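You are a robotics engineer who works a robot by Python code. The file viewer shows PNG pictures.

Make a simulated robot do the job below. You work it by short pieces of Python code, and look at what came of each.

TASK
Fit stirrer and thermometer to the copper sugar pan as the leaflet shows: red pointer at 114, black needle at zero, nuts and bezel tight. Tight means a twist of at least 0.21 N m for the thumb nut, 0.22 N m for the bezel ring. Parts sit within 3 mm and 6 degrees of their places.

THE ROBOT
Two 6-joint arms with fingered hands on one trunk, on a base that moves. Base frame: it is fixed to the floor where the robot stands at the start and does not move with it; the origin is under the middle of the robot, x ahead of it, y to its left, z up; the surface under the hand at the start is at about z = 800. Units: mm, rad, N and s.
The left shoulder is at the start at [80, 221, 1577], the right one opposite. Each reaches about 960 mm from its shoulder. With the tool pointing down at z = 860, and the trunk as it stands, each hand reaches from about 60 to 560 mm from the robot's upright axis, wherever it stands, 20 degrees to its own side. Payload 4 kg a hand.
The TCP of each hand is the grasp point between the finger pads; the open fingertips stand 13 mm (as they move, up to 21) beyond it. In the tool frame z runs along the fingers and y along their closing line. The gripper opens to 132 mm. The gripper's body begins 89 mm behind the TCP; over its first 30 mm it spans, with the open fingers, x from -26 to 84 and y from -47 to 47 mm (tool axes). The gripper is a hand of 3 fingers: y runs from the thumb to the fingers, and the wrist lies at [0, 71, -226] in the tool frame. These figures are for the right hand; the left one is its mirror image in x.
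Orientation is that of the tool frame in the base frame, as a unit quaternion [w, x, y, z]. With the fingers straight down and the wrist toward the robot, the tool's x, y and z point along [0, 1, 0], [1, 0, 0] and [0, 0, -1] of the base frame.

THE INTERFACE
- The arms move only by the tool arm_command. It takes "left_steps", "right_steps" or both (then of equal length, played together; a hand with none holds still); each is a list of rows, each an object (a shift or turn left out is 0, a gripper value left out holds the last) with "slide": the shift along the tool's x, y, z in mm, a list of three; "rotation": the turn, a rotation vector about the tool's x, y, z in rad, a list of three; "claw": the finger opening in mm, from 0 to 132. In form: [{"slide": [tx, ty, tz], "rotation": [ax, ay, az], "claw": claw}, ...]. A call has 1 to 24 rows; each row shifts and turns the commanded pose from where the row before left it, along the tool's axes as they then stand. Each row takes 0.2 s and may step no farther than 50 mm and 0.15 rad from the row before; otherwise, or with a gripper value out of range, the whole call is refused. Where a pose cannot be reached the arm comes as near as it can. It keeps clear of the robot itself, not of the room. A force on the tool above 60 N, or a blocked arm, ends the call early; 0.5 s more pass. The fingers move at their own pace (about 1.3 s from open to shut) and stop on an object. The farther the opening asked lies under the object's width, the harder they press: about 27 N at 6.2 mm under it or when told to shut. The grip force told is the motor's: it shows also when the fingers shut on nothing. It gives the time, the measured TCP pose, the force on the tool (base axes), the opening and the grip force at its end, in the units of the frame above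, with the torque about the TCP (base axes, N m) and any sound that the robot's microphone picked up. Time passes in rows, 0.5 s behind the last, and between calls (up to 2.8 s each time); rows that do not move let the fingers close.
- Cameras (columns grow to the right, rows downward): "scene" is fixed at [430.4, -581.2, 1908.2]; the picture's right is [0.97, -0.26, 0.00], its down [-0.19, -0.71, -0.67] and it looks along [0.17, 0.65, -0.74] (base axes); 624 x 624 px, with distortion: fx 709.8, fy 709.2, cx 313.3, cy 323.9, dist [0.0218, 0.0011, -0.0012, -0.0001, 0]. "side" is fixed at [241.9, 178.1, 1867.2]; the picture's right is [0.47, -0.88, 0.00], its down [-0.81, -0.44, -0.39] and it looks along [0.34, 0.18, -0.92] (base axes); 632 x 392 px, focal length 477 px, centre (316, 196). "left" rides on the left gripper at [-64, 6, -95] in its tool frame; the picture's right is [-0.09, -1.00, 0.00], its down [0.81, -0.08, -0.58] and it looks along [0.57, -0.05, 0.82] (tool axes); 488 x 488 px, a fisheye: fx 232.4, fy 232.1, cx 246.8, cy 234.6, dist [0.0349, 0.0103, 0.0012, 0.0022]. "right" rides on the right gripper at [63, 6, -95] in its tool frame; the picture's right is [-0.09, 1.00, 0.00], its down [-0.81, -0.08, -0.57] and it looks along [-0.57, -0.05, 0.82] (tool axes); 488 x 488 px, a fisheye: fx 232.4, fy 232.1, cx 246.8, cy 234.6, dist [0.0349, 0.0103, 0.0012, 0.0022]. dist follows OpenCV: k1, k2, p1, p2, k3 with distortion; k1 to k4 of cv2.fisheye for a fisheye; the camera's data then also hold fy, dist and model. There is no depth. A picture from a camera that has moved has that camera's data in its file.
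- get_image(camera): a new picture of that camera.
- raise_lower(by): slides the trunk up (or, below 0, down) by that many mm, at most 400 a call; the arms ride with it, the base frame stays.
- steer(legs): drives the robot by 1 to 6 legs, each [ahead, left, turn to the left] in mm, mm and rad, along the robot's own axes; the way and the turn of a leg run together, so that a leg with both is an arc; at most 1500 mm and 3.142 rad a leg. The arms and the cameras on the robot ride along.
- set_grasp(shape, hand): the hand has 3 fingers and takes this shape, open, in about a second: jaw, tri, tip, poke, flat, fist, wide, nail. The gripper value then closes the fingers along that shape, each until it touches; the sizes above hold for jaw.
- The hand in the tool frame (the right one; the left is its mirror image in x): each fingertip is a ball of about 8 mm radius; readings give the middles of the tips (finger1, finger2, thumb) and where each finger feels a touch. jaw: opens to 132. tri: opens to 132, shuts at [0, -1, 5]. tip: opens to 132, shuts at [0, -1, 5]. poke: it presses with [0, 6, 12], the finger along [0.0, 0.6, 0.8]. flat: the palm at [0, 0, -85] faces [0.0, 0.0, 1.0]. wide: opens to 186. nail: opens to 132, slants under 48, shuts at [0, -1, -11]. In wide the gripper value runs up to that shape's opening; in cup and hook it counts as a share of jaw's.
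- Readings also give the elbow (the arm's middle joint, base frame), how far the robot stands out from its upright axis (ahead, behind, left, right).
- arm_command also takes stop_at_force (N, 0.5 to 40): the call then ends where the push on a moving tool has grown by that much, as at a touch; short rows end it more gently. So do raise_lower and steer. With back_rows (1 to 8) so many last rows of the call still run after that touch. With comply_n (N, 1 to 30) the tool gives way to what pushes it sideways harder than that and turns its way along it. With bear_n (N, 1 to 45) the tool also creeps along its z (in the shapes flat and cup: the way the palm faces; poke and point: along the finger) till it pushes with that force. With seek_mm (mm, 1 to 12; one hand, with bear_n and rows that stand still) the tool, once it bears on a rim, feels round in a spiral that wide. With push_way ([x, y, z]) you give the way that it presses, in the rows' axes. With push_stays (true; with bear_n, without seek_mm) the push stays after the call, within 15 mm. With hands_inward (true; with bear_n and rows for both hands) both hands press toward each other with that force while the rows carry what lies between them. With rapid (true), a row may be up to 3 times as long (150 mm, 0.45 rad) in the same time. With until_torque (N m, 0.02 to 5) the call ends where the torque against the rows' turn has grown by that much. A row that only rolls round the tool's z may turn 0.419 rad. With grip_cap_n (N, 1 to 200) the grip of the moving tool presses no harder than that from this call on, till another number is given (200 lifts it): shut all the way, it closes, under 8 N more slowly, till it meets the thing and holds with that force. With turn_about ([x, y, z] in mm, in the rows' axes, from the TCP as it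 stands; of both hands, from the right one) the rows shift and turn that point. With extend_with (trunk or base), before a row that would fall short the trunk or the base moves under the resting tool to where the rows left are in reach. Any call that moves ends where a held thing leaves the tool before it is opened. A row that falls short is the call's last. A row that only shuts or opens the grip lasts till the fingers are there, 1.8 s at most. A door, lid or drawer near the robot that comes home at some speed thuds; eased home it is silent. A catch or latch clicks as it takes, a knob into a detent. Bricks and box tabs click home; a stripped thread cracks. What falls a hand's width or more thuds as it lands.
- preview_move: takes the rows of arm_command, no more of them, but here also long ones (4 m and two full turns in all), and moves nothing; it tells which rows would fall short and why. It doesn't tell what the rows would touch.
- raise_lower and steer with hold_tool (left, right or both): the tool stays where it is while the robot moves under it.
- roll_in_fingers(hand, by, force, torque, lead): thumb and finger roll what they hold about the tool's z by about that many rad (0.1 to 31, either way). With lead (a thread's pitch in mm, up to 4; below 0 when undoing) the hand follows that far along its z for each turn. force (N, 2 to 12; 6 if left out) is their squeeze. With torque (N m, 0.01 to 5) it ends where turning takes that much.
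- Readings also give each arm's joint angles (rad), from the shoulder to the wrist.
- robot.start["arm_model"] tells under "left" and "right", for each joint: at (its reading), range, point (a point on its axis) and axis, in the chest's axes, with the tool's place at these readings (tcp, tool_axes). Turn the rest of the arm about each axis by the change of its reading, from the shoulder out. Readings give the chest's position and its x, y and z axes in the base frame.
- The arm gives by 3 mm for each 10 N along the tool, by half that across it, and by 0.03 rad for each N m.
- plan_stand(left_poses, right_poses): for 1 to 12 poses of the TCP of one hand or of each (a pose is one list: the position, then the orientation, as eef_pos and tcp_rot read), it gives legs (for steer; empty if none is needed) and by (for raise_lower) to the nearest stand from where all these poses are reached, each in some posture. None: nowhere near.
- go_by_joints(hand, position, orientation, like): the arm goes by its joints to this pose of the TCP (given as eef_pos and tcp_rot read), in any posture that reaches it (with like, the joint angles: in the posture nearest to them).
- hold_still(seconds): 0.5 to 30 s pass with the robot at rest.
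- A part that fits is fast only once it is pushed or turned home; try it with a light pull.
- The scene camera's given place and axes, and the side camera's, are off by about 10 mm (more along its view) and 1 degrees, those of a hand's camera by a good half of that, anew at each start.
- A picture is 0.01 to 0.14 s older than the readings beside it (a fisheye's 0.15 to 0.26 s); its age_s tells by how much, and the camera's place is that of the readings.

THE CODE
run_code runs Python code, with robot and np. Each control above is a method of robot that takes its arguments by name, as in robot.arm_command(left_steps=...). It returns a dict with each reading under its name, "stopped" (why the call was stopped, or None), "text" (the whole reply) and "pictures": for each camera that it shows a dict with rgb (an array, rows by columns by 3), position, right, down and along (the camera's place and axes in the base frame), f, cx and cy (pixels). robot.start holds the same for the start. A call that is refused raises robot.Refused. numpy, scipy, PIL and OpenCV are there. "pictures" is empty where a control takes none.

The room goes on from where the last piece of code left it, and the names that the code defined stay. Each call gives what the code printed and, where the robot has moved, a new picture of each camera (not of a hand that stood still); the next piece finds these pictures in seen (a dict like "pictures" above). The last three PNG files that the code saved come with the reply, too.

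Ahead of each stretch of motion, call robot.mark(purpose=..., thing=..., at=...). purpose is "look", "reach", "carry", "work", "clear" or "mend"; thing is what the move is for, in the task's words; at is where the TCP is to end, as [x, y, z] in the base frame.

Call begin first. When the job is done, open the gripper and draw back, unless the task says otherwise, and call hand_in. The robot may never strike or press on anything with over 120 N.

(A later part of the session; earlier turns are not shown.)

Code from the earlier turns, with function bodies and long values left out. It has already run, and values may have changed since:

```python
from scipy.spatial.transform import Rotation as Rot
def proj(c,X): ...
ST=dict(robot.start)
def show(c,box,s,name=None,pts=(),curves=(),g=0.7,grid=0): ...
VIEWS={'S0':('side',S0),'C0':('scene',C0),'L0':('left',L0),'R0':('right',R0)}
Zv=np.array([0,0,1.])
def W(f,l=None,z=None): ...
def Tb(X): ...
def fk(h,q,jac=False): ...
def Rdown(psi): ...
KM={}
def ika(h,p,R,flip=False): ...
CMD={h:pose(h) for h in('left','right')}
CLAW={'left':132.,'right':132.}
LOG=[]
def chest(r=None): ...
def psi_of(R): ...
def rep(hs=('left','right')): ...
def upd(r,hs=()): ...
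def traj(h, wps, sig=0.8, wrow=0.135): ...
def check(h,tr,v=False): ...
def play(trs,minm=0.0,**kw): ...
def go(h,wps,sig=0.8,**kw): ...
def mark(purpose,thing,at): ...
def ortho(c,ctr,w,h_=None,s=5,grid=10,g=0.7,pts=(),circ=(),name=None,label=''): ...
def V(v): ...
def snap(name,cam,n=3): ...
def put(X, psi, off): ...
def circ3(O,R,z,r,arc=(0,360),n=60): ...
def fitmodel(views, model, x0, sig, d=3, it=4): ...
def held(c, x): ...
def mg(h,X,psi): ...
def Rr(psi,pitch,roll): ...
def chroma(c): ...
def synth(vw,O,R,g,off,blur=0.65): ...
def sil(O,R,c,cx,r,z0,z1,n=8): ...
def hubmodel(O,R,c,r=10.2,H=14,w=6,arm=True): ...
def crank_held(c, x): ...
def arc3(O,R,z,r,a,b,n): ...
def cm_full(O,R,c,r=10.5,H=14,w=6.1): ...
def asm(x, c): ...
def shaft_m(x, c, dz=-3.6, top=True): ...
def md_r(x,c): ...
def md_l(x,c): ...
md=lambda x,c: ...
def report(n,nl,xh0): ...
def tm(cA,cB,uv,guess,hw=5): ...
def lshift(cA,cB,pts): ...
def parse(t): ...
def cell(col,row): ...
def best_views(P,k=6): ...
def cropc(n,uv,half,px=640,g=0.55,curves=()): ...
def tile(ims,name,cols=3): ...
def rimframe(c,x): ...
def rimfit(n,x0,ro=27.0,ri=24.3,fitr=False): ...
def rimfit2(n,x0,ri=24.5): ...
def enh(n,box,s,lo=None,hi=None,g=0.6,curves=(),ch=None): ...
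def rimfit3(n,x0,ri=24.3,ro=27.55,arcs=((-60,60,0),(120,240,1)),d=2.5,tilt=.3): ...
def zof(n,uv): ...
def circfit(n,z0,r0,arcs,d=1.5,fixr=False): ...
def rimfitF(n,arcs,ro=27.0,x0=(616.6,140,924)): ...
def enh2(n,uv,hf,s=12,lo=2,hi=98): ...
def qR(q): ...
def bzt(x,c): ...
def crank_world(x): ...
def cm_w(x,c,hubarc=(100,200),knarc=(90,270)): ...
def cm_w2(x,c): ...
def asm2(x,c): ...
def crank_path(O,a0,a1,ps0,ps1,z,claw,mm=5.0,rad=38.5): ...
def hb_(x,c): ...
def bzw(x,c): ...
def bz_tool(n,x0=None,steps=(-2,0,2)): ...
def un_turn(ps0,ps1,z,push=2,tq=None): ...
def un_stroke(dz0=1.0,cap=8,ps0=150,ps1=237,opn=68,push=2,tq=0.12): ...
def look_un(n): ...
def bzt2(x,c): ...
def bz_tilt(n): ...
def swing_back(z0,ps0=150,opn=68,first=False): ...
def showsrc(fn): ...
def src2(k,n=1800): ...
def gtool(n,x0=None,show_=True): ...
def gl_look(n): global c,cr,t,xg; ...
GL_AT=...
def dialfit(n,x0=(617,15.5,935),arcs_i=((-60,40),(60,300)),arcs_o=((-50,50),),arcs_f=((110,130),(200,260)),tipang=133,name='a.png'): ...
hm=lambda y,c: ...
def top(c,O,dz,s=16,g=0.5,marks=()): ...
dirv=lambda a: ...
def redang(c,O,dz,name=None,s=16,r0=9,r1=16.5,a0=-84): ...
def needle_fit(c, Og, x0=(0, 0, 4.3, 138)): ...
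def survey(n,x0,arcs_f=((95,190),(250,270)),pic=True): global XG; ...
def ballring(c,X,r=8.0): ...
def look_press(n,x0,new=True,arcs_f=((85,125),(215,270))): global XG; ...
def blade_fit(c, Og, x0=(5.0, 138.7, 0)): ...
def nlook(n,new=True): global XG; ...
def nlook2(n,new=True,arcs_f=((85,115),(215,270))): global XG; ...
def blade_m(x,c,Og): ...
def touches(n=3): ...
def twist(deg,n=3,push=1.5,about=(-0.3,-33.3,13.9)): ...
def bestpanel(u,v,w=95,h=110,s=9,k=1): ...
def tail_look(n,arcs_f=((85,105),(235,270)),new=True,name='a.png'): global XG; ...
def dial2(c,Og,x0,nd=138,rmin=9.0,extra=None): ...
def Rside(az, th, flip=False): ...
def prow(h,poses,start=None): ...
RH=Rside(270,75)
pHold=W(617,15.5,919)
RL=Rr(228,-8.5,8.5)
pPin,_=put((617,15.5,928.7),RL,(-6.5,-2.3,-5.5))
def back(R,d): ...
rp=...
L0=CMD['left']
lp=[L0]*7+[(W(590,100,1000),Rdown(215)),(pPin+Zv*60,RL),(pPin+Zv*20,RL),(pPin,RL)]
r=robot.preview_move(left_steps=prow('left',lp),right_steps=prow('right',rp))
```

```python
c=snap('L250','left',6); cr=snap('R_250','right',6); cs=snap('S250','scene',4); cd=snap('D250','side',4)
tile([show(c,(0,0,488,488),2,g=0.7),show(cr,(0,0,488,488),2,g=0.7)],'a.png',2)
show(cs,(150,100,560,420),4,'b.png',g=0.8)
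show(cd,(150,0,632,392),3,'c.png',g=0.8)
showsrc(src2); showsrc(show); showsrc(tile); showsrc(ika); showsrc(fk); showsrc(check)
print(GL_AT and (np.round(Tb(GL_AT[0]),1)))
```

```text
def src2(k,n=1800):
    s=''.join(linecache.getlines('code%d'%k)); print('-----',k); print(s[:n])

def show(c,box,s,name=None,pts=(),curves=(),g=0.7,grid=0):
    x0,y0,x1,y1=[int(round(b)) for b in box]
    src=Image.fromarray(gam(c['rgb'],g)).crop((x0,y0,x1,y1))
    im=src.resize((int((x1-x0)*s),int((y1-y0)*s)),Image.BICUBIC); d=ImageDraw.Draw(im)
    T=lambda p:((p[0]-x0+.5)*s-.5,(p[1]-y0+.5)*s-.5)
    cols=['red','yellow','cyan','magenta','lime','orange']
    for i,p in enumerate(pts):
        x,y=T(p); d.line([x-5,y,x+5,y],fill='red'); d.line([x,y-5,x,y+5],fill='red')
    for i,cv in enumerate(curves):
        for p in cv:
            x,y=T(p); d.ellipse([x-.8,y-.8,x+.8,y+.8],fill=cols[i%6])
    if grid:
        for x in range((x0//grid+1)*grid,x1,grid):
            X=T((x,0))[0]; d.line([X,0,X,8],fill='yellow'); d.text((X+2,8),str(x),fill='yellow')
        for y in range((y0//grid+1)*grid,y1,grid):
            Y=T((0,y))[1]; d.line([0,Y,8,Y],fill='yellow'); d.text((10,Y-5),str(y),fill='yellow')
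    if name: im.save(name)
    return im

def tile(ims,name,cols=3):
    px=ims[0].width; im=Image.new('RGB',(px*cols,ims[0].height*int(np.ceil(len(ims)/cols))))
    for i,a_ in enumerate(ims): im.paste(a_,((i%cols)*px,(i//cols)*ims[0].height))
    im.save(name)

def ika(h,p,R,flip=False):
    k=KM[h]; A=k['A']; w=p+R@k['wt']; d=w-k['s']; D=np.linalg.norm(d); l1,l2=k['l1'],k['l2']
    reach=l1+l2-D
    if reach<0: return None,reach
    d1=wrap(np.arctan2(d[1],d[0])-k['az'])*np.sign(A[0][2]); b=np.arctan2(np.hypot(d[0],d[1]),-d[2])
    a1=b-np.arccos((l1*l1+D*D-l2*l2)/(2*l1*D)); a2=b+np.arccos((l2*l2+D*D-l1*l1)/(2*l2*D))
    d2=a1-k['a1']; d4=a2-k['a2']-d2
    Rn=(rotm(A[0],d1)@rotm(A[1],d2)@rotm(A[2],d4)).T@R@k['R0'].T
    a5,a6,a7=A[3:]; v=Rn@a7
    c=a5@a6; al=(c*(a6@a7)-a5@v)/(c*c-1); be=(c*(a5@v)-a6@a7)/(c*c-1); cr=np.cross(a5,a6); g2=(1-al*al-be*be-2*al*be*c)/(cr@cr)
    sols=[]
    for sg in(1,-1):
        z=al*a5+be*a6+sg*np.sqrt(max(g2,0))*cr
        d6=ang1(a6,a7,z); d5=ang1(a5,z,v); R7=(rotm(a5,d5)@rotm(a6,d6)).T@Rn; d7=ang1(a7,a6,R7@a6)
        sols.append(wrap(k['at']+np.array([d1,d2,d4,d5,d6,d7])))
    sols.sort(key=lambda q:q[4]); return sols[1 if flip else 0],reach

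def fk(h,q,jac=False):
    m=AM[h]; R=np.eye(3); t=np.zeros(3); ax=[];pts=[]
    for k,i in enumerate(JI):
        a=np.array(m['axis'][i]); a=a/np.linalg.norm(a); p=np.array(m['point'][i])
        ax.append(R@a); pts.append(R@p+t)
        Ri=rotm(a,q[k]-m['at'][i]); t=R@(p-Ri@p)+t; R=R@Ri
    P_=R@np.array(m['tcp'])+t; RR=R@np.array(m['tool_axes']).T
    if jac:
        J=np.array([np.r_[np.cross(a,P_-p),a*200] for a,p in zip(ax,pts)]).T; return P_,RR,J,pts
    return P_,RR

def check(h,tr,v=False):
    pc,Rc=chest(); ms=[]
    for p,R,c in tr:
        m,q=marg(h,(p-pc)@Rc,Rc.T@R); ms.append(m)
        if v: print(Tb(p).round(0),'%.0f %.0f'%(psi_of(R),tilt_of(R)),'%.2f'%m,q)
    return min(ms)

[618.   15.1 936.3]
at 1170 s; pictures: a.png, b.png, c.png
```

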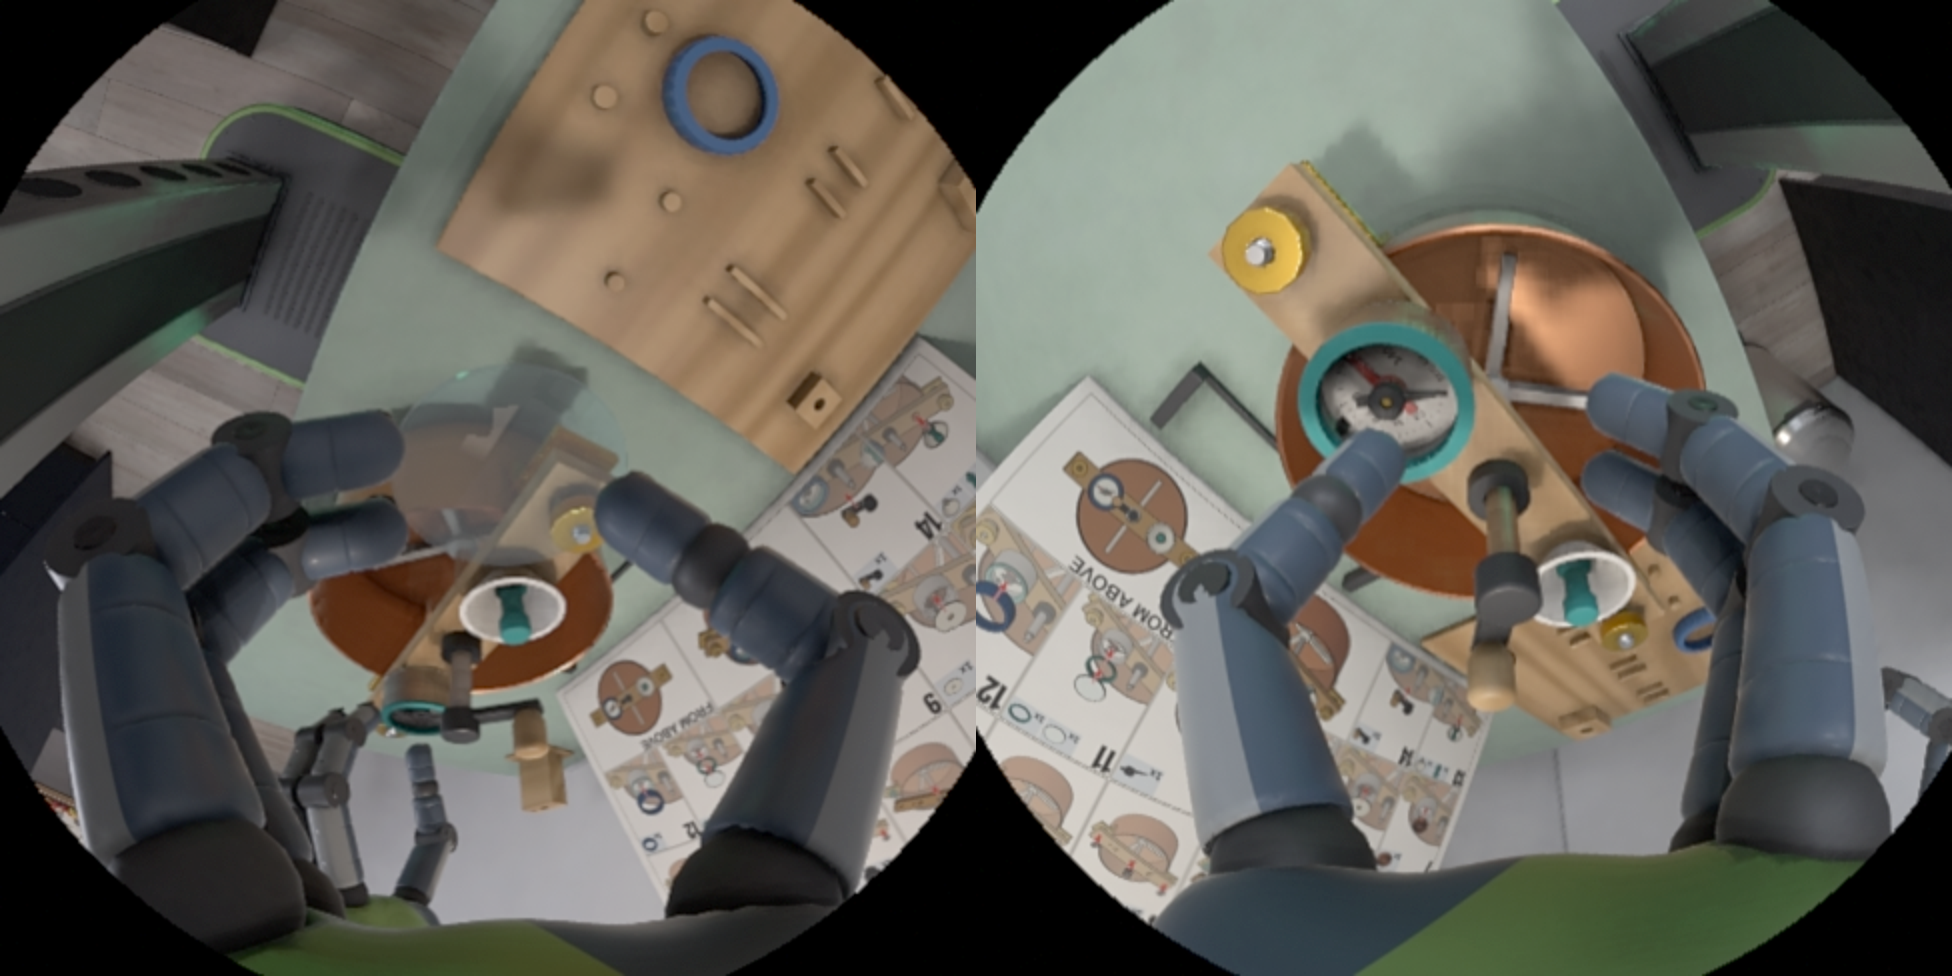

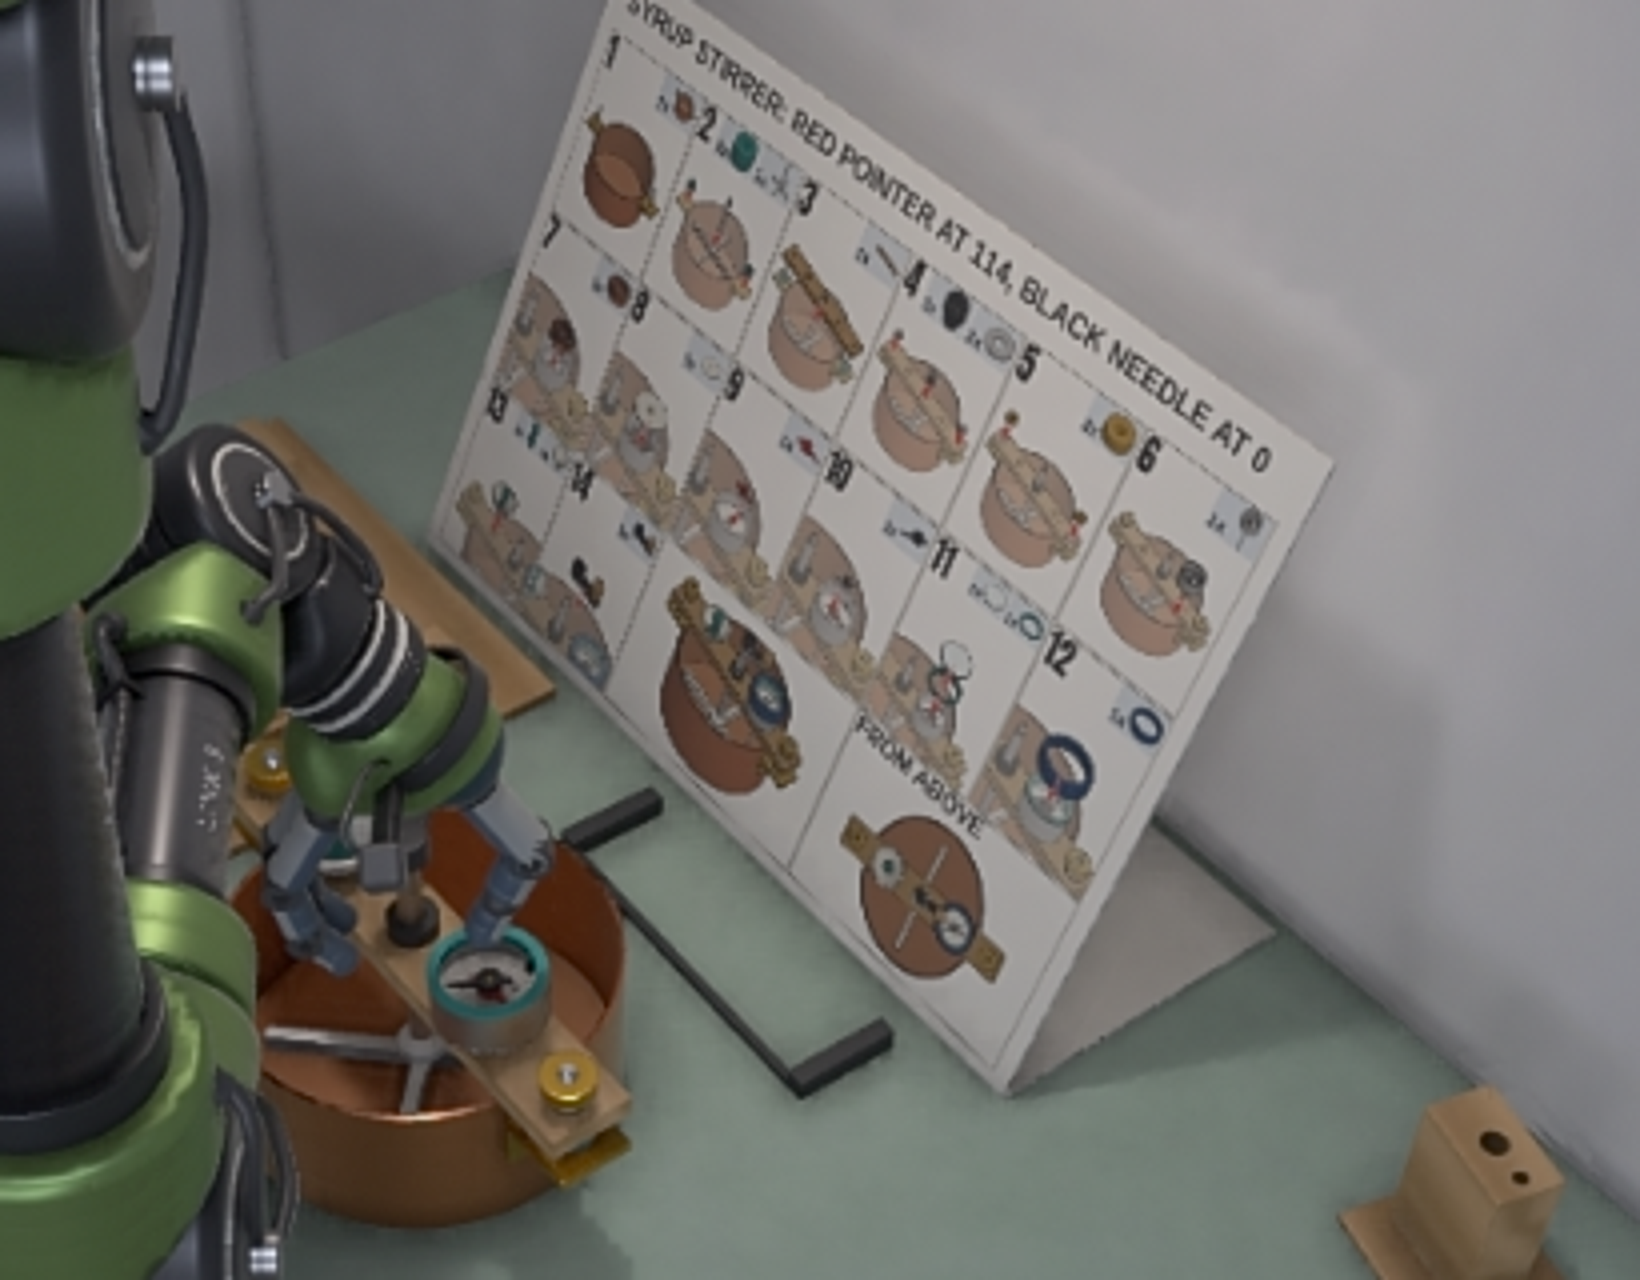

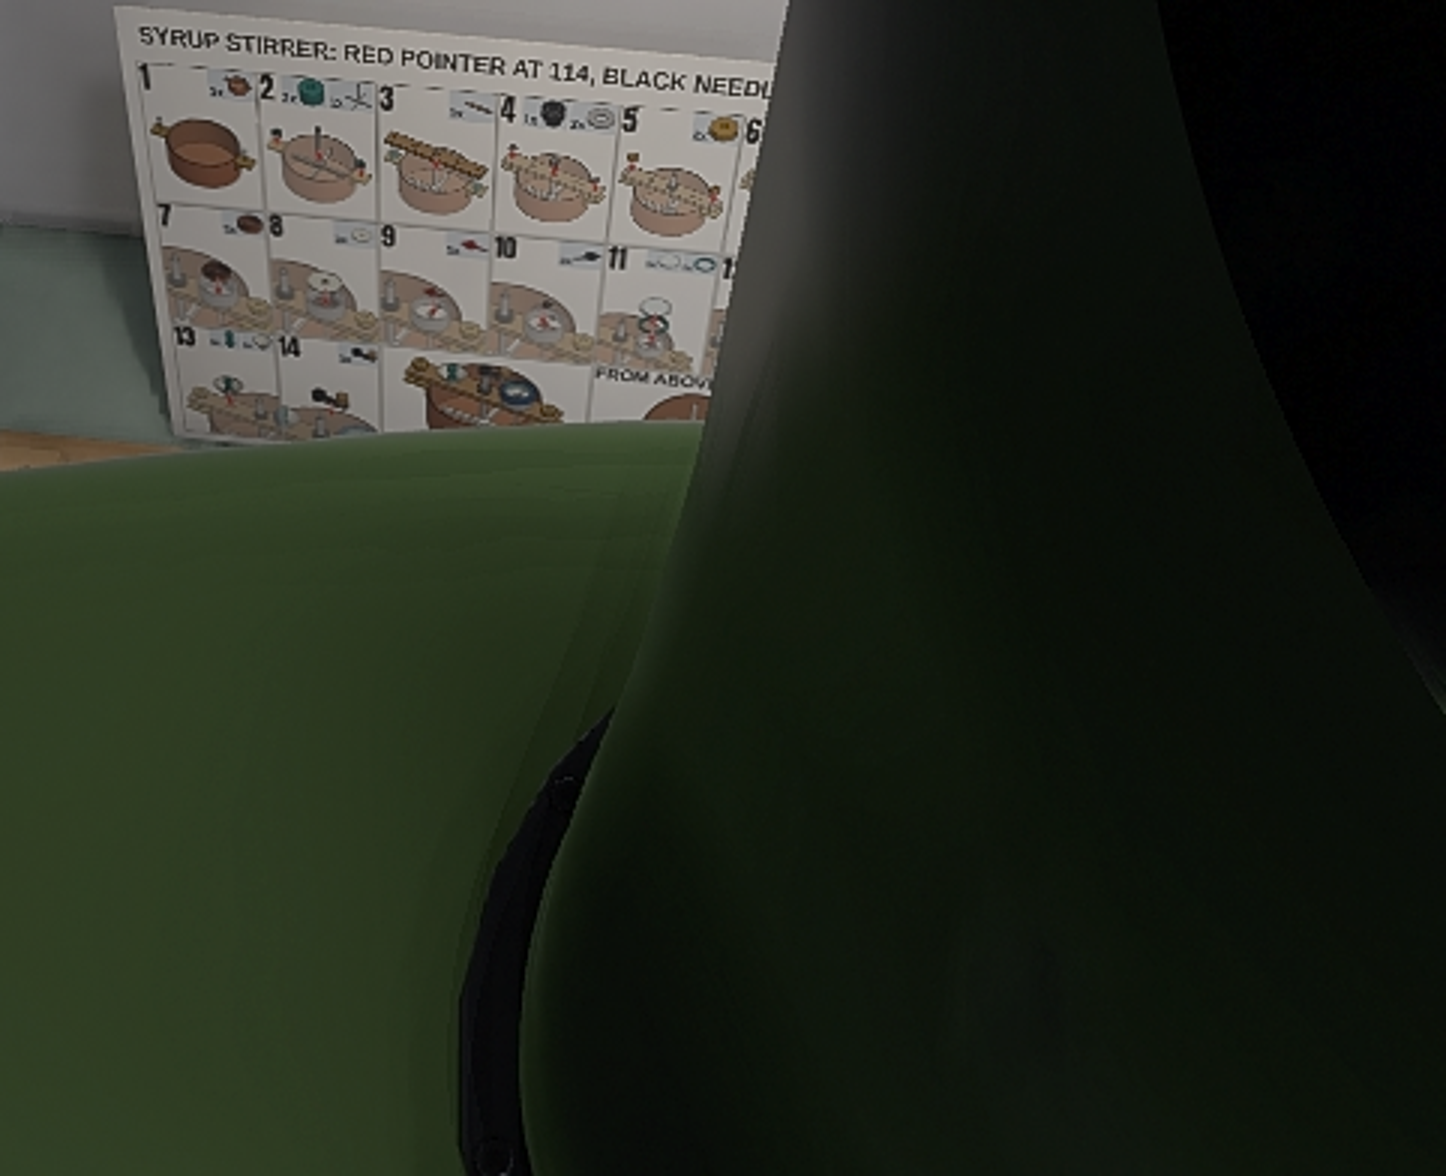

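```python
import linecache
for i,l in enumerate(LOG):
    if l.get('heard'): print(i,l.get('time'),l.get('heard'))
ims=[]
for n,(cam,c_) in VIEWS.items():
    if cam=='left' and 'tool' in c_:
        X=Tb(c_['tool'][0])
        if abs(X[0]-617)<40 and abs(X[1]-15)<40 and 945<X[2]<1000 and n[0]=='L' and n[1:].isdigit() and int(n[1:])<120: print(n,X.round(0),end='; ')
```

```text
392 None snap
484 None snap, snap
L63 [618.  15. 952.]; L67 [632.  30. 985.]; L71 [619.  16. 948.]; L77 [645.  20. 975.]; L82 [618.  20. 947.]; L87 [630.  25. 968.]; L88 [630.  25. 968.]; L118 [626.  28. 962.];
at 1170 s; pictures: none, as the robot has not moved
```

```python
ims=[]
for n in ['L63','L67','L71','L77','L82','L87']:
    c_=V(n); u,v=proj(c_,W([617,15,925])[None])[0]; ims.append(show(c_,(u-55,v-55,u+55,v+55),5.8,g=0.5))
tile(ims,'a.png',3)
```

```text
at 1170 s; pictures: a.png
```

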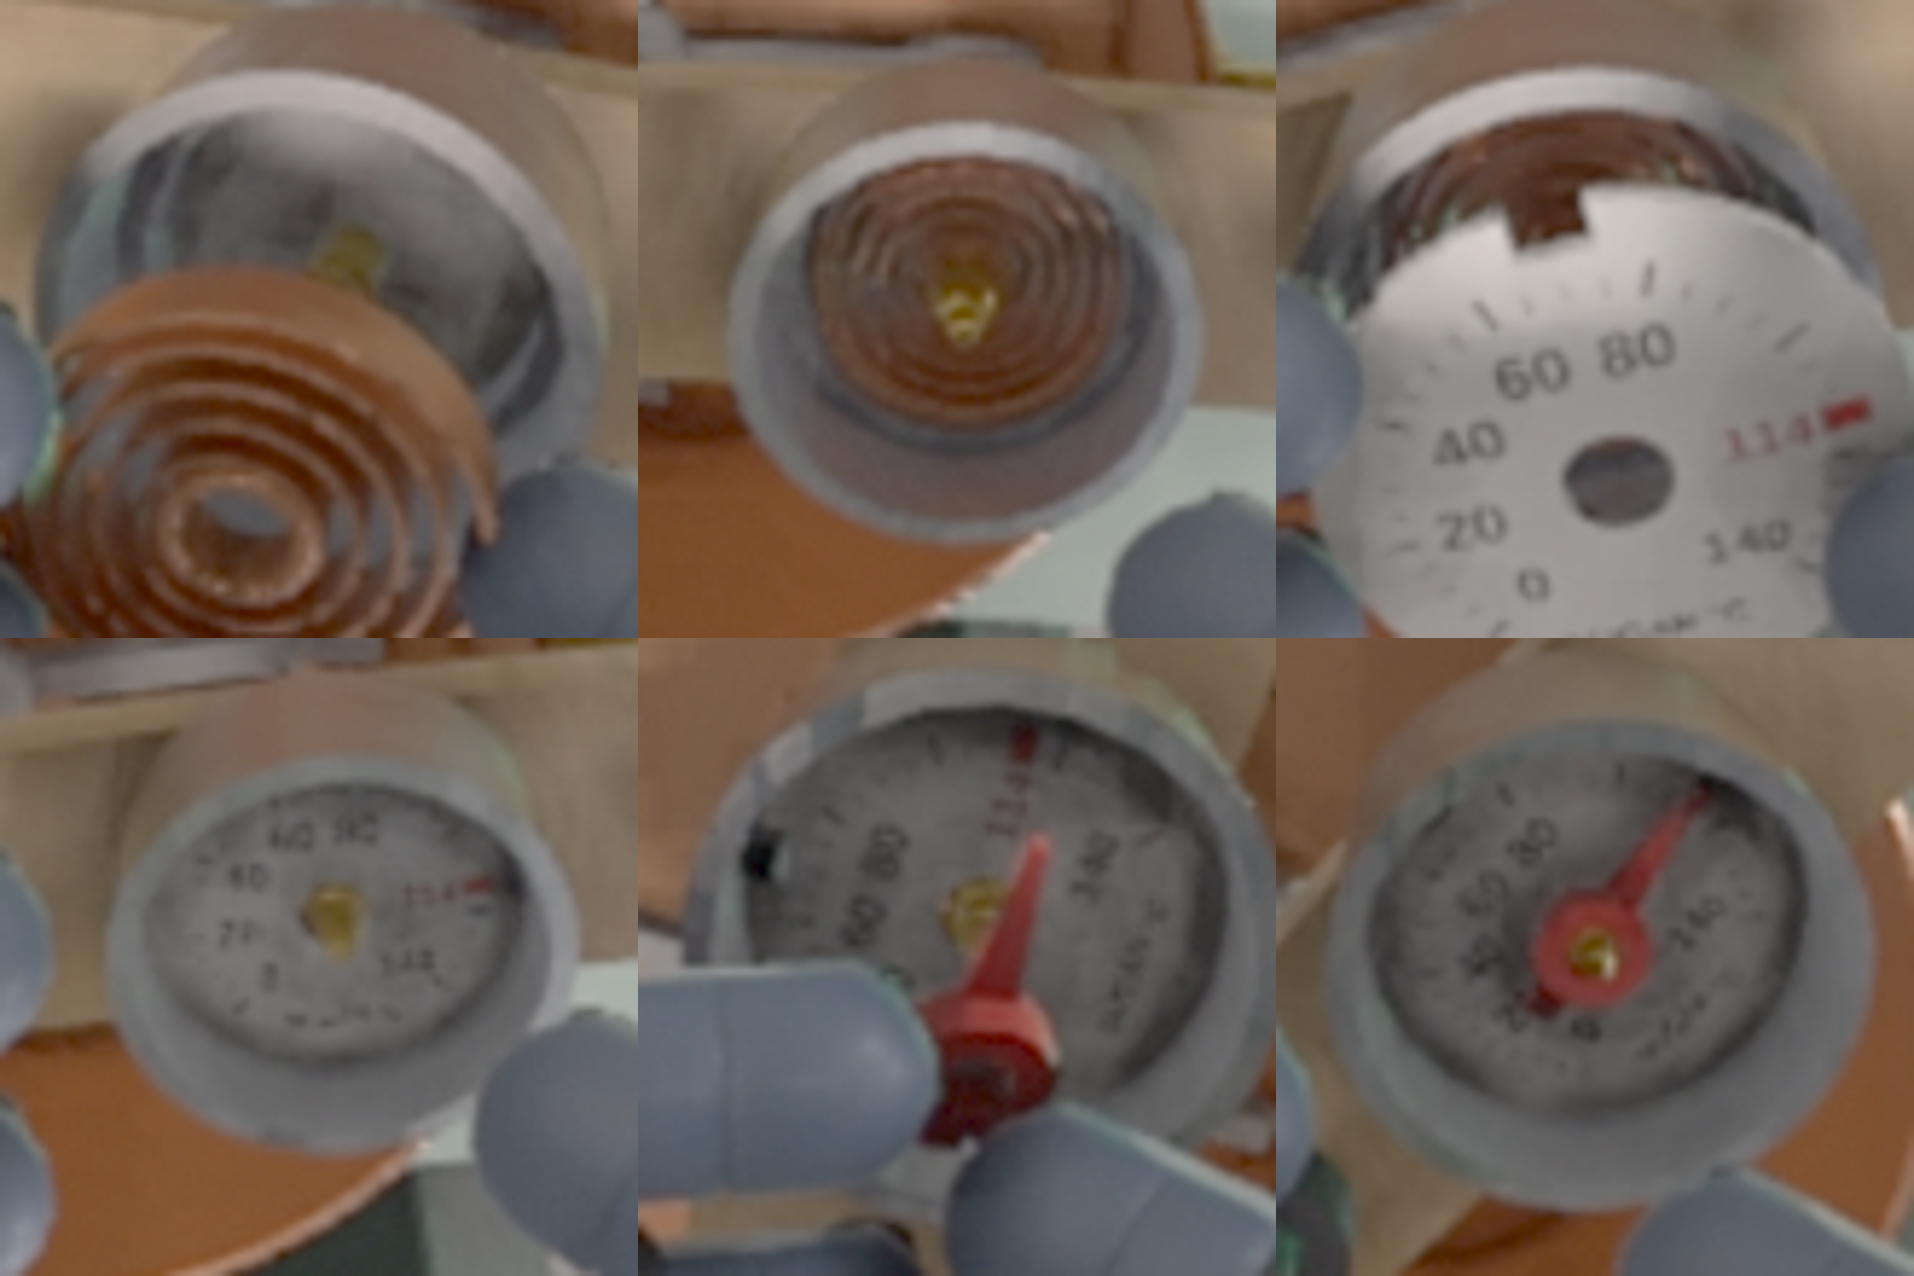

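```python
pc,Rc=chest()
for ps in range(150,262,12): print(ps,' '.join('%5.2f'%mg('left',X,ps)[0] for X in [(545,303,812),(545,303,850),(613,496,810),(560,490,810),(589,416,880),(560,200,985),(600,100,995),(617,14,960),(617,14,935)]))
c=V('L250'); ortho(c,(600,400,809.5),330,300,4.5,grid=20,g=0.6,name='a.png',circ=[(544.8,303,28),(613,496,28),(591.6,413.5,32)])
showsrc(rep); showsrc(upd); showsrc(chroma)
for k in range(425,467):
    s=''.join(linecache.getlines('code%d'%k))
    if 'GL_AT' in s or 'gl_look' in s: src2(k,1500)
```

```text
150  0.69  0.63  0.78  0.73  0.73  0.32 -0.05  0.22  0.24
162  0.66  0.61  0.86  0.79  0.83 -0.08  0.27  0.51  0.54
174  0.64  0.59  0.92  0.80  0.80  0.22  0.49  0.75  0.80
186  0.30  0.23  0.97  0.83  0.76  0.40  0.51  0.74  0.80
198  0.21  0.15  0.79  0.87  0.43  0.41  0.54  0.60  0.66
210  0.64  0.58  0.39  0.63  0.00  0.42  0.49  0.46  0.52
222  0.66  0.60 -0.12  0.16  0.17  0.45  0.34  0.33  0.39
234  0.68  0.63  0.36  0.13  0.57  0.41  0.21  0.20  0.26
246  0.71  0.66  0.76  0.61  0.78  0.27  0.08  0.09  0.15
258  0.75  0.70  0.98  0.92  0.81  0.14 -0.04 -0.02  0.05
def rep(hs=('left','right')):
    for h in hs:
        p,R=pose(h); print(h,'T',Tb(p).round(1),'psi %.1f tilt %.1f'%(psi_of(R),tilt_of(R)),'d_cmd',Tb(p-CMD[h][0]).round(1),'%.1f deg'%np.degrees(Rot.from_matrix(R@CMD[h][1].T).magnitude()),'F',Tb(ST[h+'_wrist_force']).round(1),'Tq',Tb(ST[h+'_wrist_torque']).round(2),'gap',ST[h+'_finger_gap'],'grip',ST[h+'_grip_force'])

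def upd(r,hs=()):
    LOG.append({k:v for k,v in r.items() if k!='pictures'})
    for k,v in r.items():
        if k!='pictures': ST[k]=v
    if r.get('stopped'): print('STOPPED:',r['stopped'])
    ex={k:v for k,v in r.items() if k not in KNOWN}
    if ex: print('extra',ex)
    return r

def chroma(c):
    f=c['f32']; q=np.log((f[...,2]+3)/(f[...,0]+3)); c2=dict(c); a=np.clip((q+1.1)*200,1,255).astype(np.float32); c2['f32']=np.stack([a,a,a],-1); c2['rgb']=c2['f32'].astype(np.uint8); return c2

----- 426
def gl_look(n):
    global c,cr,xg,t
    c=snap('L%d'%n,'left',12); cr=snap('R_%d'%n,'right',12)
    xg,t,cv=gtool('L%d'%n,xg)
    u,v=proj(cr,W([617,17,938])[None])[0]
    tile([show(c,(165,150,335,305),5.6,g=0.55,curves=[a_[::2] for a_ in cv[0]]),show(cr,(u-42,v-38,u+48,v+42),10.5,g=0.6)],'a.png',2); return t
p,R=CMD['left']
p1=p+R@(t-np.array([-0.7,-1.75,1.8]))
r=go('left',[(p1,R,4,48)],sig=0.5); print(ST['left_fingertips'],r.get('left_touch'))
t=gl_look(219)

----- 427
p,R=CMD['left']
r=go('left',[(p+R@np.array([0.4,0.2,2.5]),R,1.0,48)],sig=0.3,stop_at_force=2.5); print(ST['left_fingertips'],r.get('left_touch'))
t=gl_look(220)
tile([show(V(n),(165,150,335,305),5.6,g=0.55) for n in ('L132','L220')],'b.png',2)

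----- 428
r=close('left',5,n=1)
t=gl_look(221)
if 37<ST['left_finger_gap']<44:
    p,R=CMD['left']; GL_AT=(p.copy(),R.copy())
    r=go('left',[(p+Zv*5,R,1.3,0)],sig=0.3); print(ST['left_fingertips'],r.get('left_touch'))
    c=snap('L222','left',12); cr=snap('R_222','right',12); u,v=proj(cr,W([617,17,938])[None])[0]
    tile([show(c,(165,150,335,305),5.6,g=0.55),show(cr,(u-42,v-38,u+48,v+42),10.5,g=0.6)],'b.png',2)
at 1170 s; pictures: a.png
```

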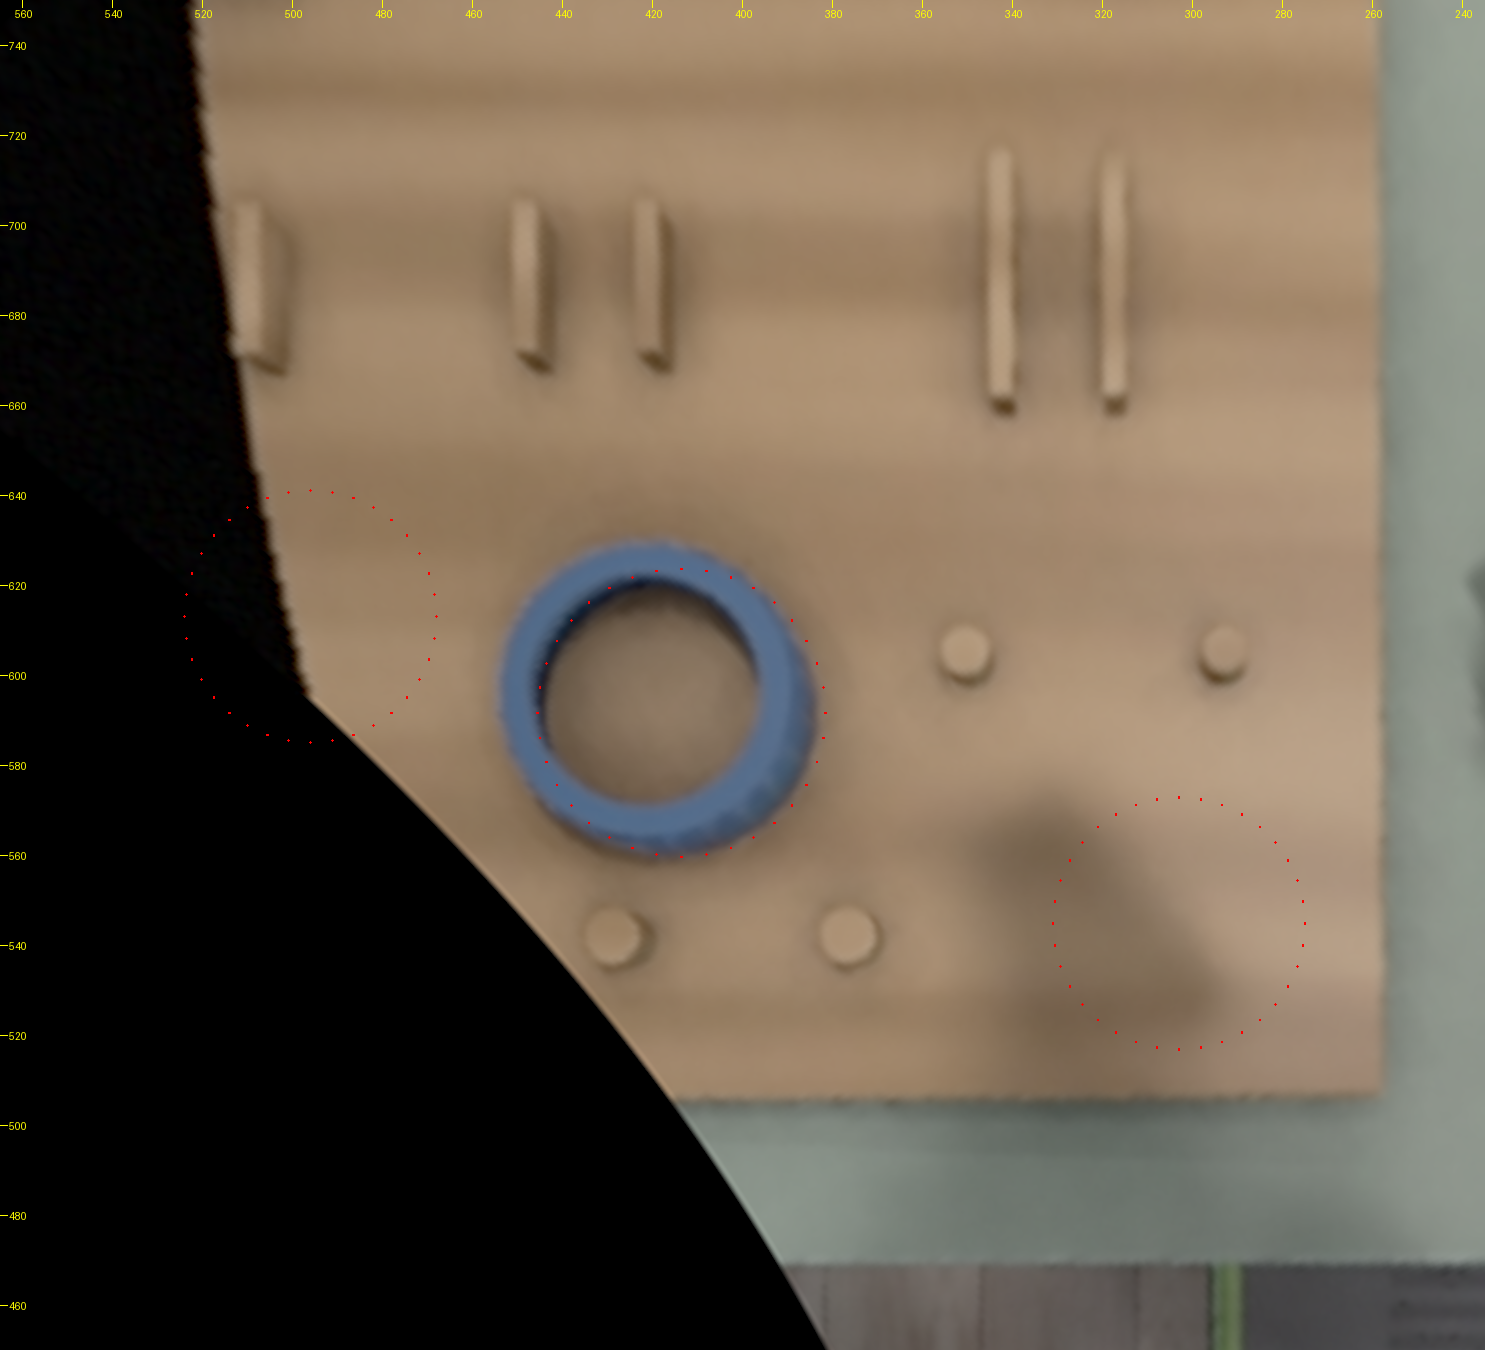

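```python
Rq=Rr(218,1.4,0.3); pgl,_=put((548,303,809.5),Rq,(-1,-1.7,-1.8))
trl=traj('left',[(W(546,280,930),Rr(213,1.4,0.3),22,0),(pgl+Zv*35,Rq,22,0),(pgl+Zv*7,Rq,9,0)],0.9)
p,R=CMD['right']
trr=traj('right',[(p+W(0,-4,26),R,12,46),(W(620,-50,1008),Rdown(165),24,46),(W(650,-150,1012),Rdown(178),24,46)],0.9)
print(len(trl),check('left',trl),len(trr),check('right',trr),Tb(pgl))
mark('mend','glass',pgl)
r=play({'left':trl,'right':trr},minm=0.05); print(ST['left_fingertips'],r.get('left_touch'))
c=snap('L251','left',8); cq=chroma(c)
def lheld(x,c):
    O,R=held(c,x); return [circ3(O,R,0,27.9,[(-38,42),(82,92)],n=72),circ3(O,R,2.2,27.9,[(135,255)],n=72)]
xh,sd,cv=fitmodel([cq],lheld,[-1,-1.7,-4.0,-1.4,-.3],[1.5,1.,.7,1.5,1.5],d=3,it=5); print(xh,sd)
tile([show(c,(170,160,330,300),6,g=0.6,curves=[a[::2] for a in cv[0]]),show(c,(60,40,440,372),2.53,g=0.7)],'a.png',2)
```

```text
13 0.3836015082533204 13 0.07063628862418092 [547.32 301.19 807.66]
left T [548.4 300.5 810.7] psi -142.5 tilt 1.6 d_cmd [ 1.1 -0.7 -4. ] 0.5 deg F [ 0.2  0.2 -0.9] Tq [-0.01 -0.02  0.  ] gap 40.8 grip 4.8
right T [ 651.2 -152.5 1012.5] psi 178.2 tilt 0.4 d_cmd [ 1.2 -2.5  0.5] 0.4 deg F [-0.3 -1.2 -0.6] Tq [ 0.02 -0.03  0.02] gap 46.1 grip 0.0
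[[-11.6, 29.4, -10.7], [12.1, 27.8, -10.1], [-0.4, -28.9, -11.6]] [[-7.2, 23.7, -3.3], [6.8, 24.5, -2.9], [-0.6, -29.0, -2.4]]
[-0.76 -2.6  -4.68 -1.77  0.21] [0.16 0.1  0.31 0.48 0.41]
at 1173 s; pictures: scene, right, left, side, a.png
```

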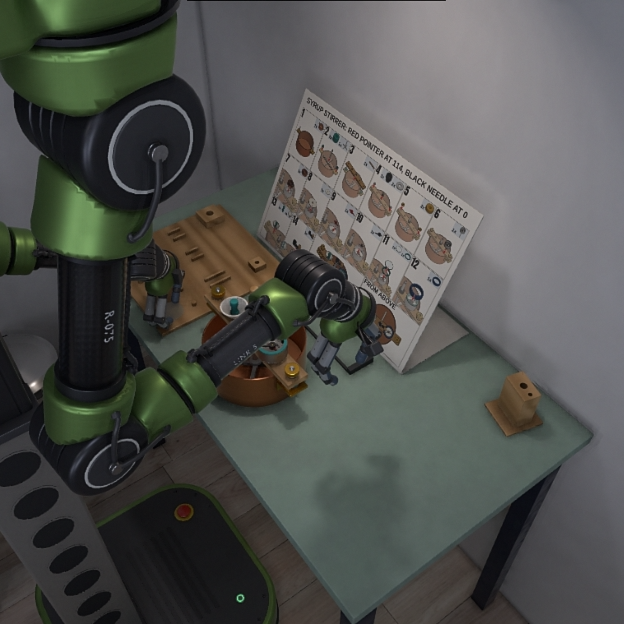

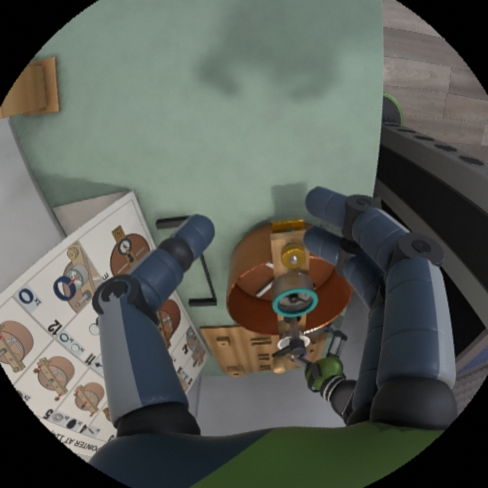

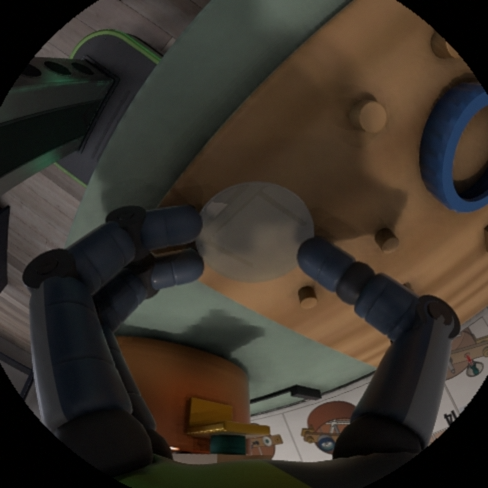

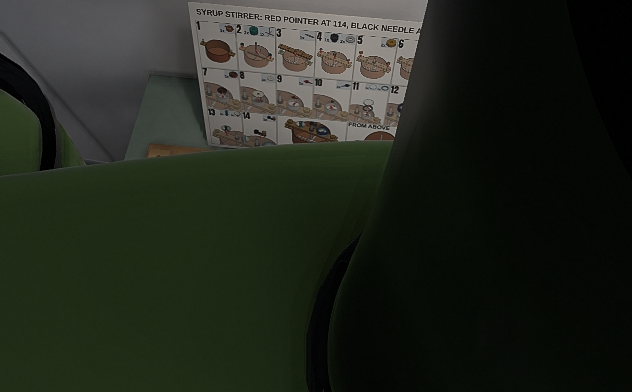

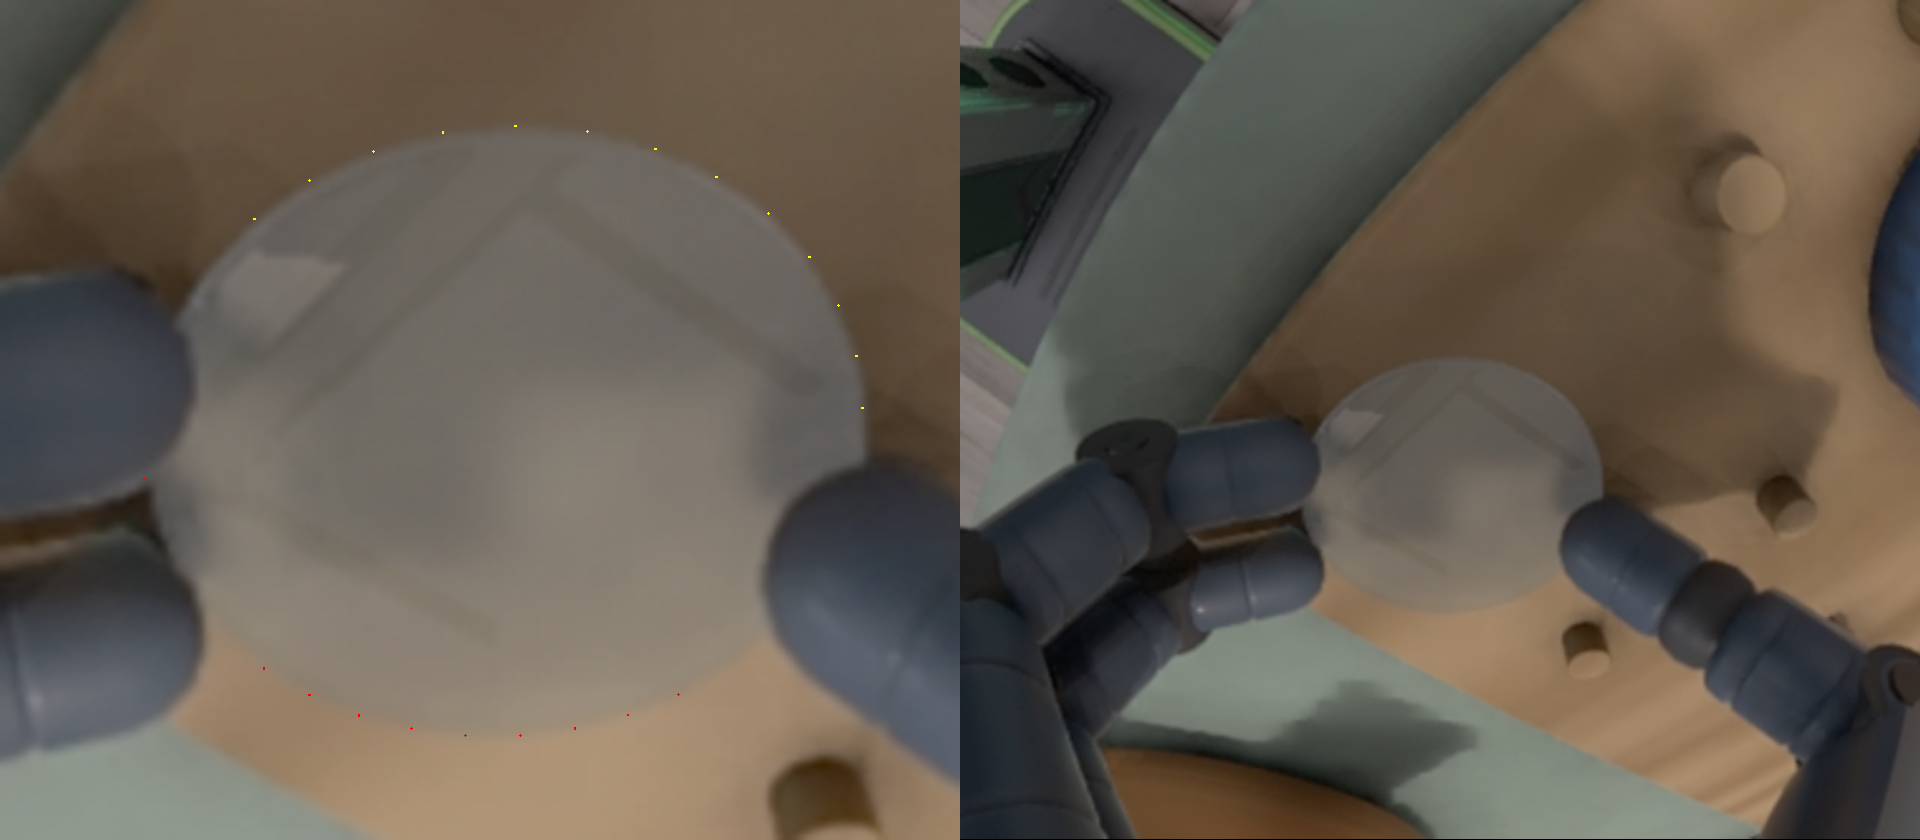

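```python
p,R=CMD['left']
r=go('left',[(p-Zv*9,R,1.5,0)],sig=0.3,stop_at_force=2); print(ST['left_fingertips'],r.get('left_touch'))
c=snap('L252','left',8); cq=chroma(c)
xh,sd,cv=fitmodel([cq],lheld,xh,[1.5,1.,.7,1.5,1.5],d=3,it=5); print(xh,sd)
tile([show(c,(170,160,330,300),6,g=0.6,curves=[a[::2] for a in cv[0]]),show(c,(60,40,440,372),2.53,g=0.7)],'a.png',2)
```

```text
STOPPED: stopped in row 4 (left hand): the force on the tool changed by as much as was asked; the commanded pose now lies on the row's line, as far along as the tool got
left T [547.7 301.6 809. ] psi -142.5 tilt 1.6 d_cmd [0. 0. 0.] 0.0 deg F [-0.4  0.3  0.6] Tq [ 0.06 -0.02  0.03] gap 40.8 grip 5.1
[[-11.6, 29.4, -10.7], [11.9, 27.9, -11.2], [-0.4, -28.9, -11.6]] [[-7.3, 23.2, -2.5], [6.5, 23.9, -2.6], [-0.4, -28.6, -2.3]]
[-0.77 -2.69 -4.97 -1.52 -1.78] [0.17 0.11 0.32 0.48 0.39]
at 1175 s; pictures: scene, side, a.png
```

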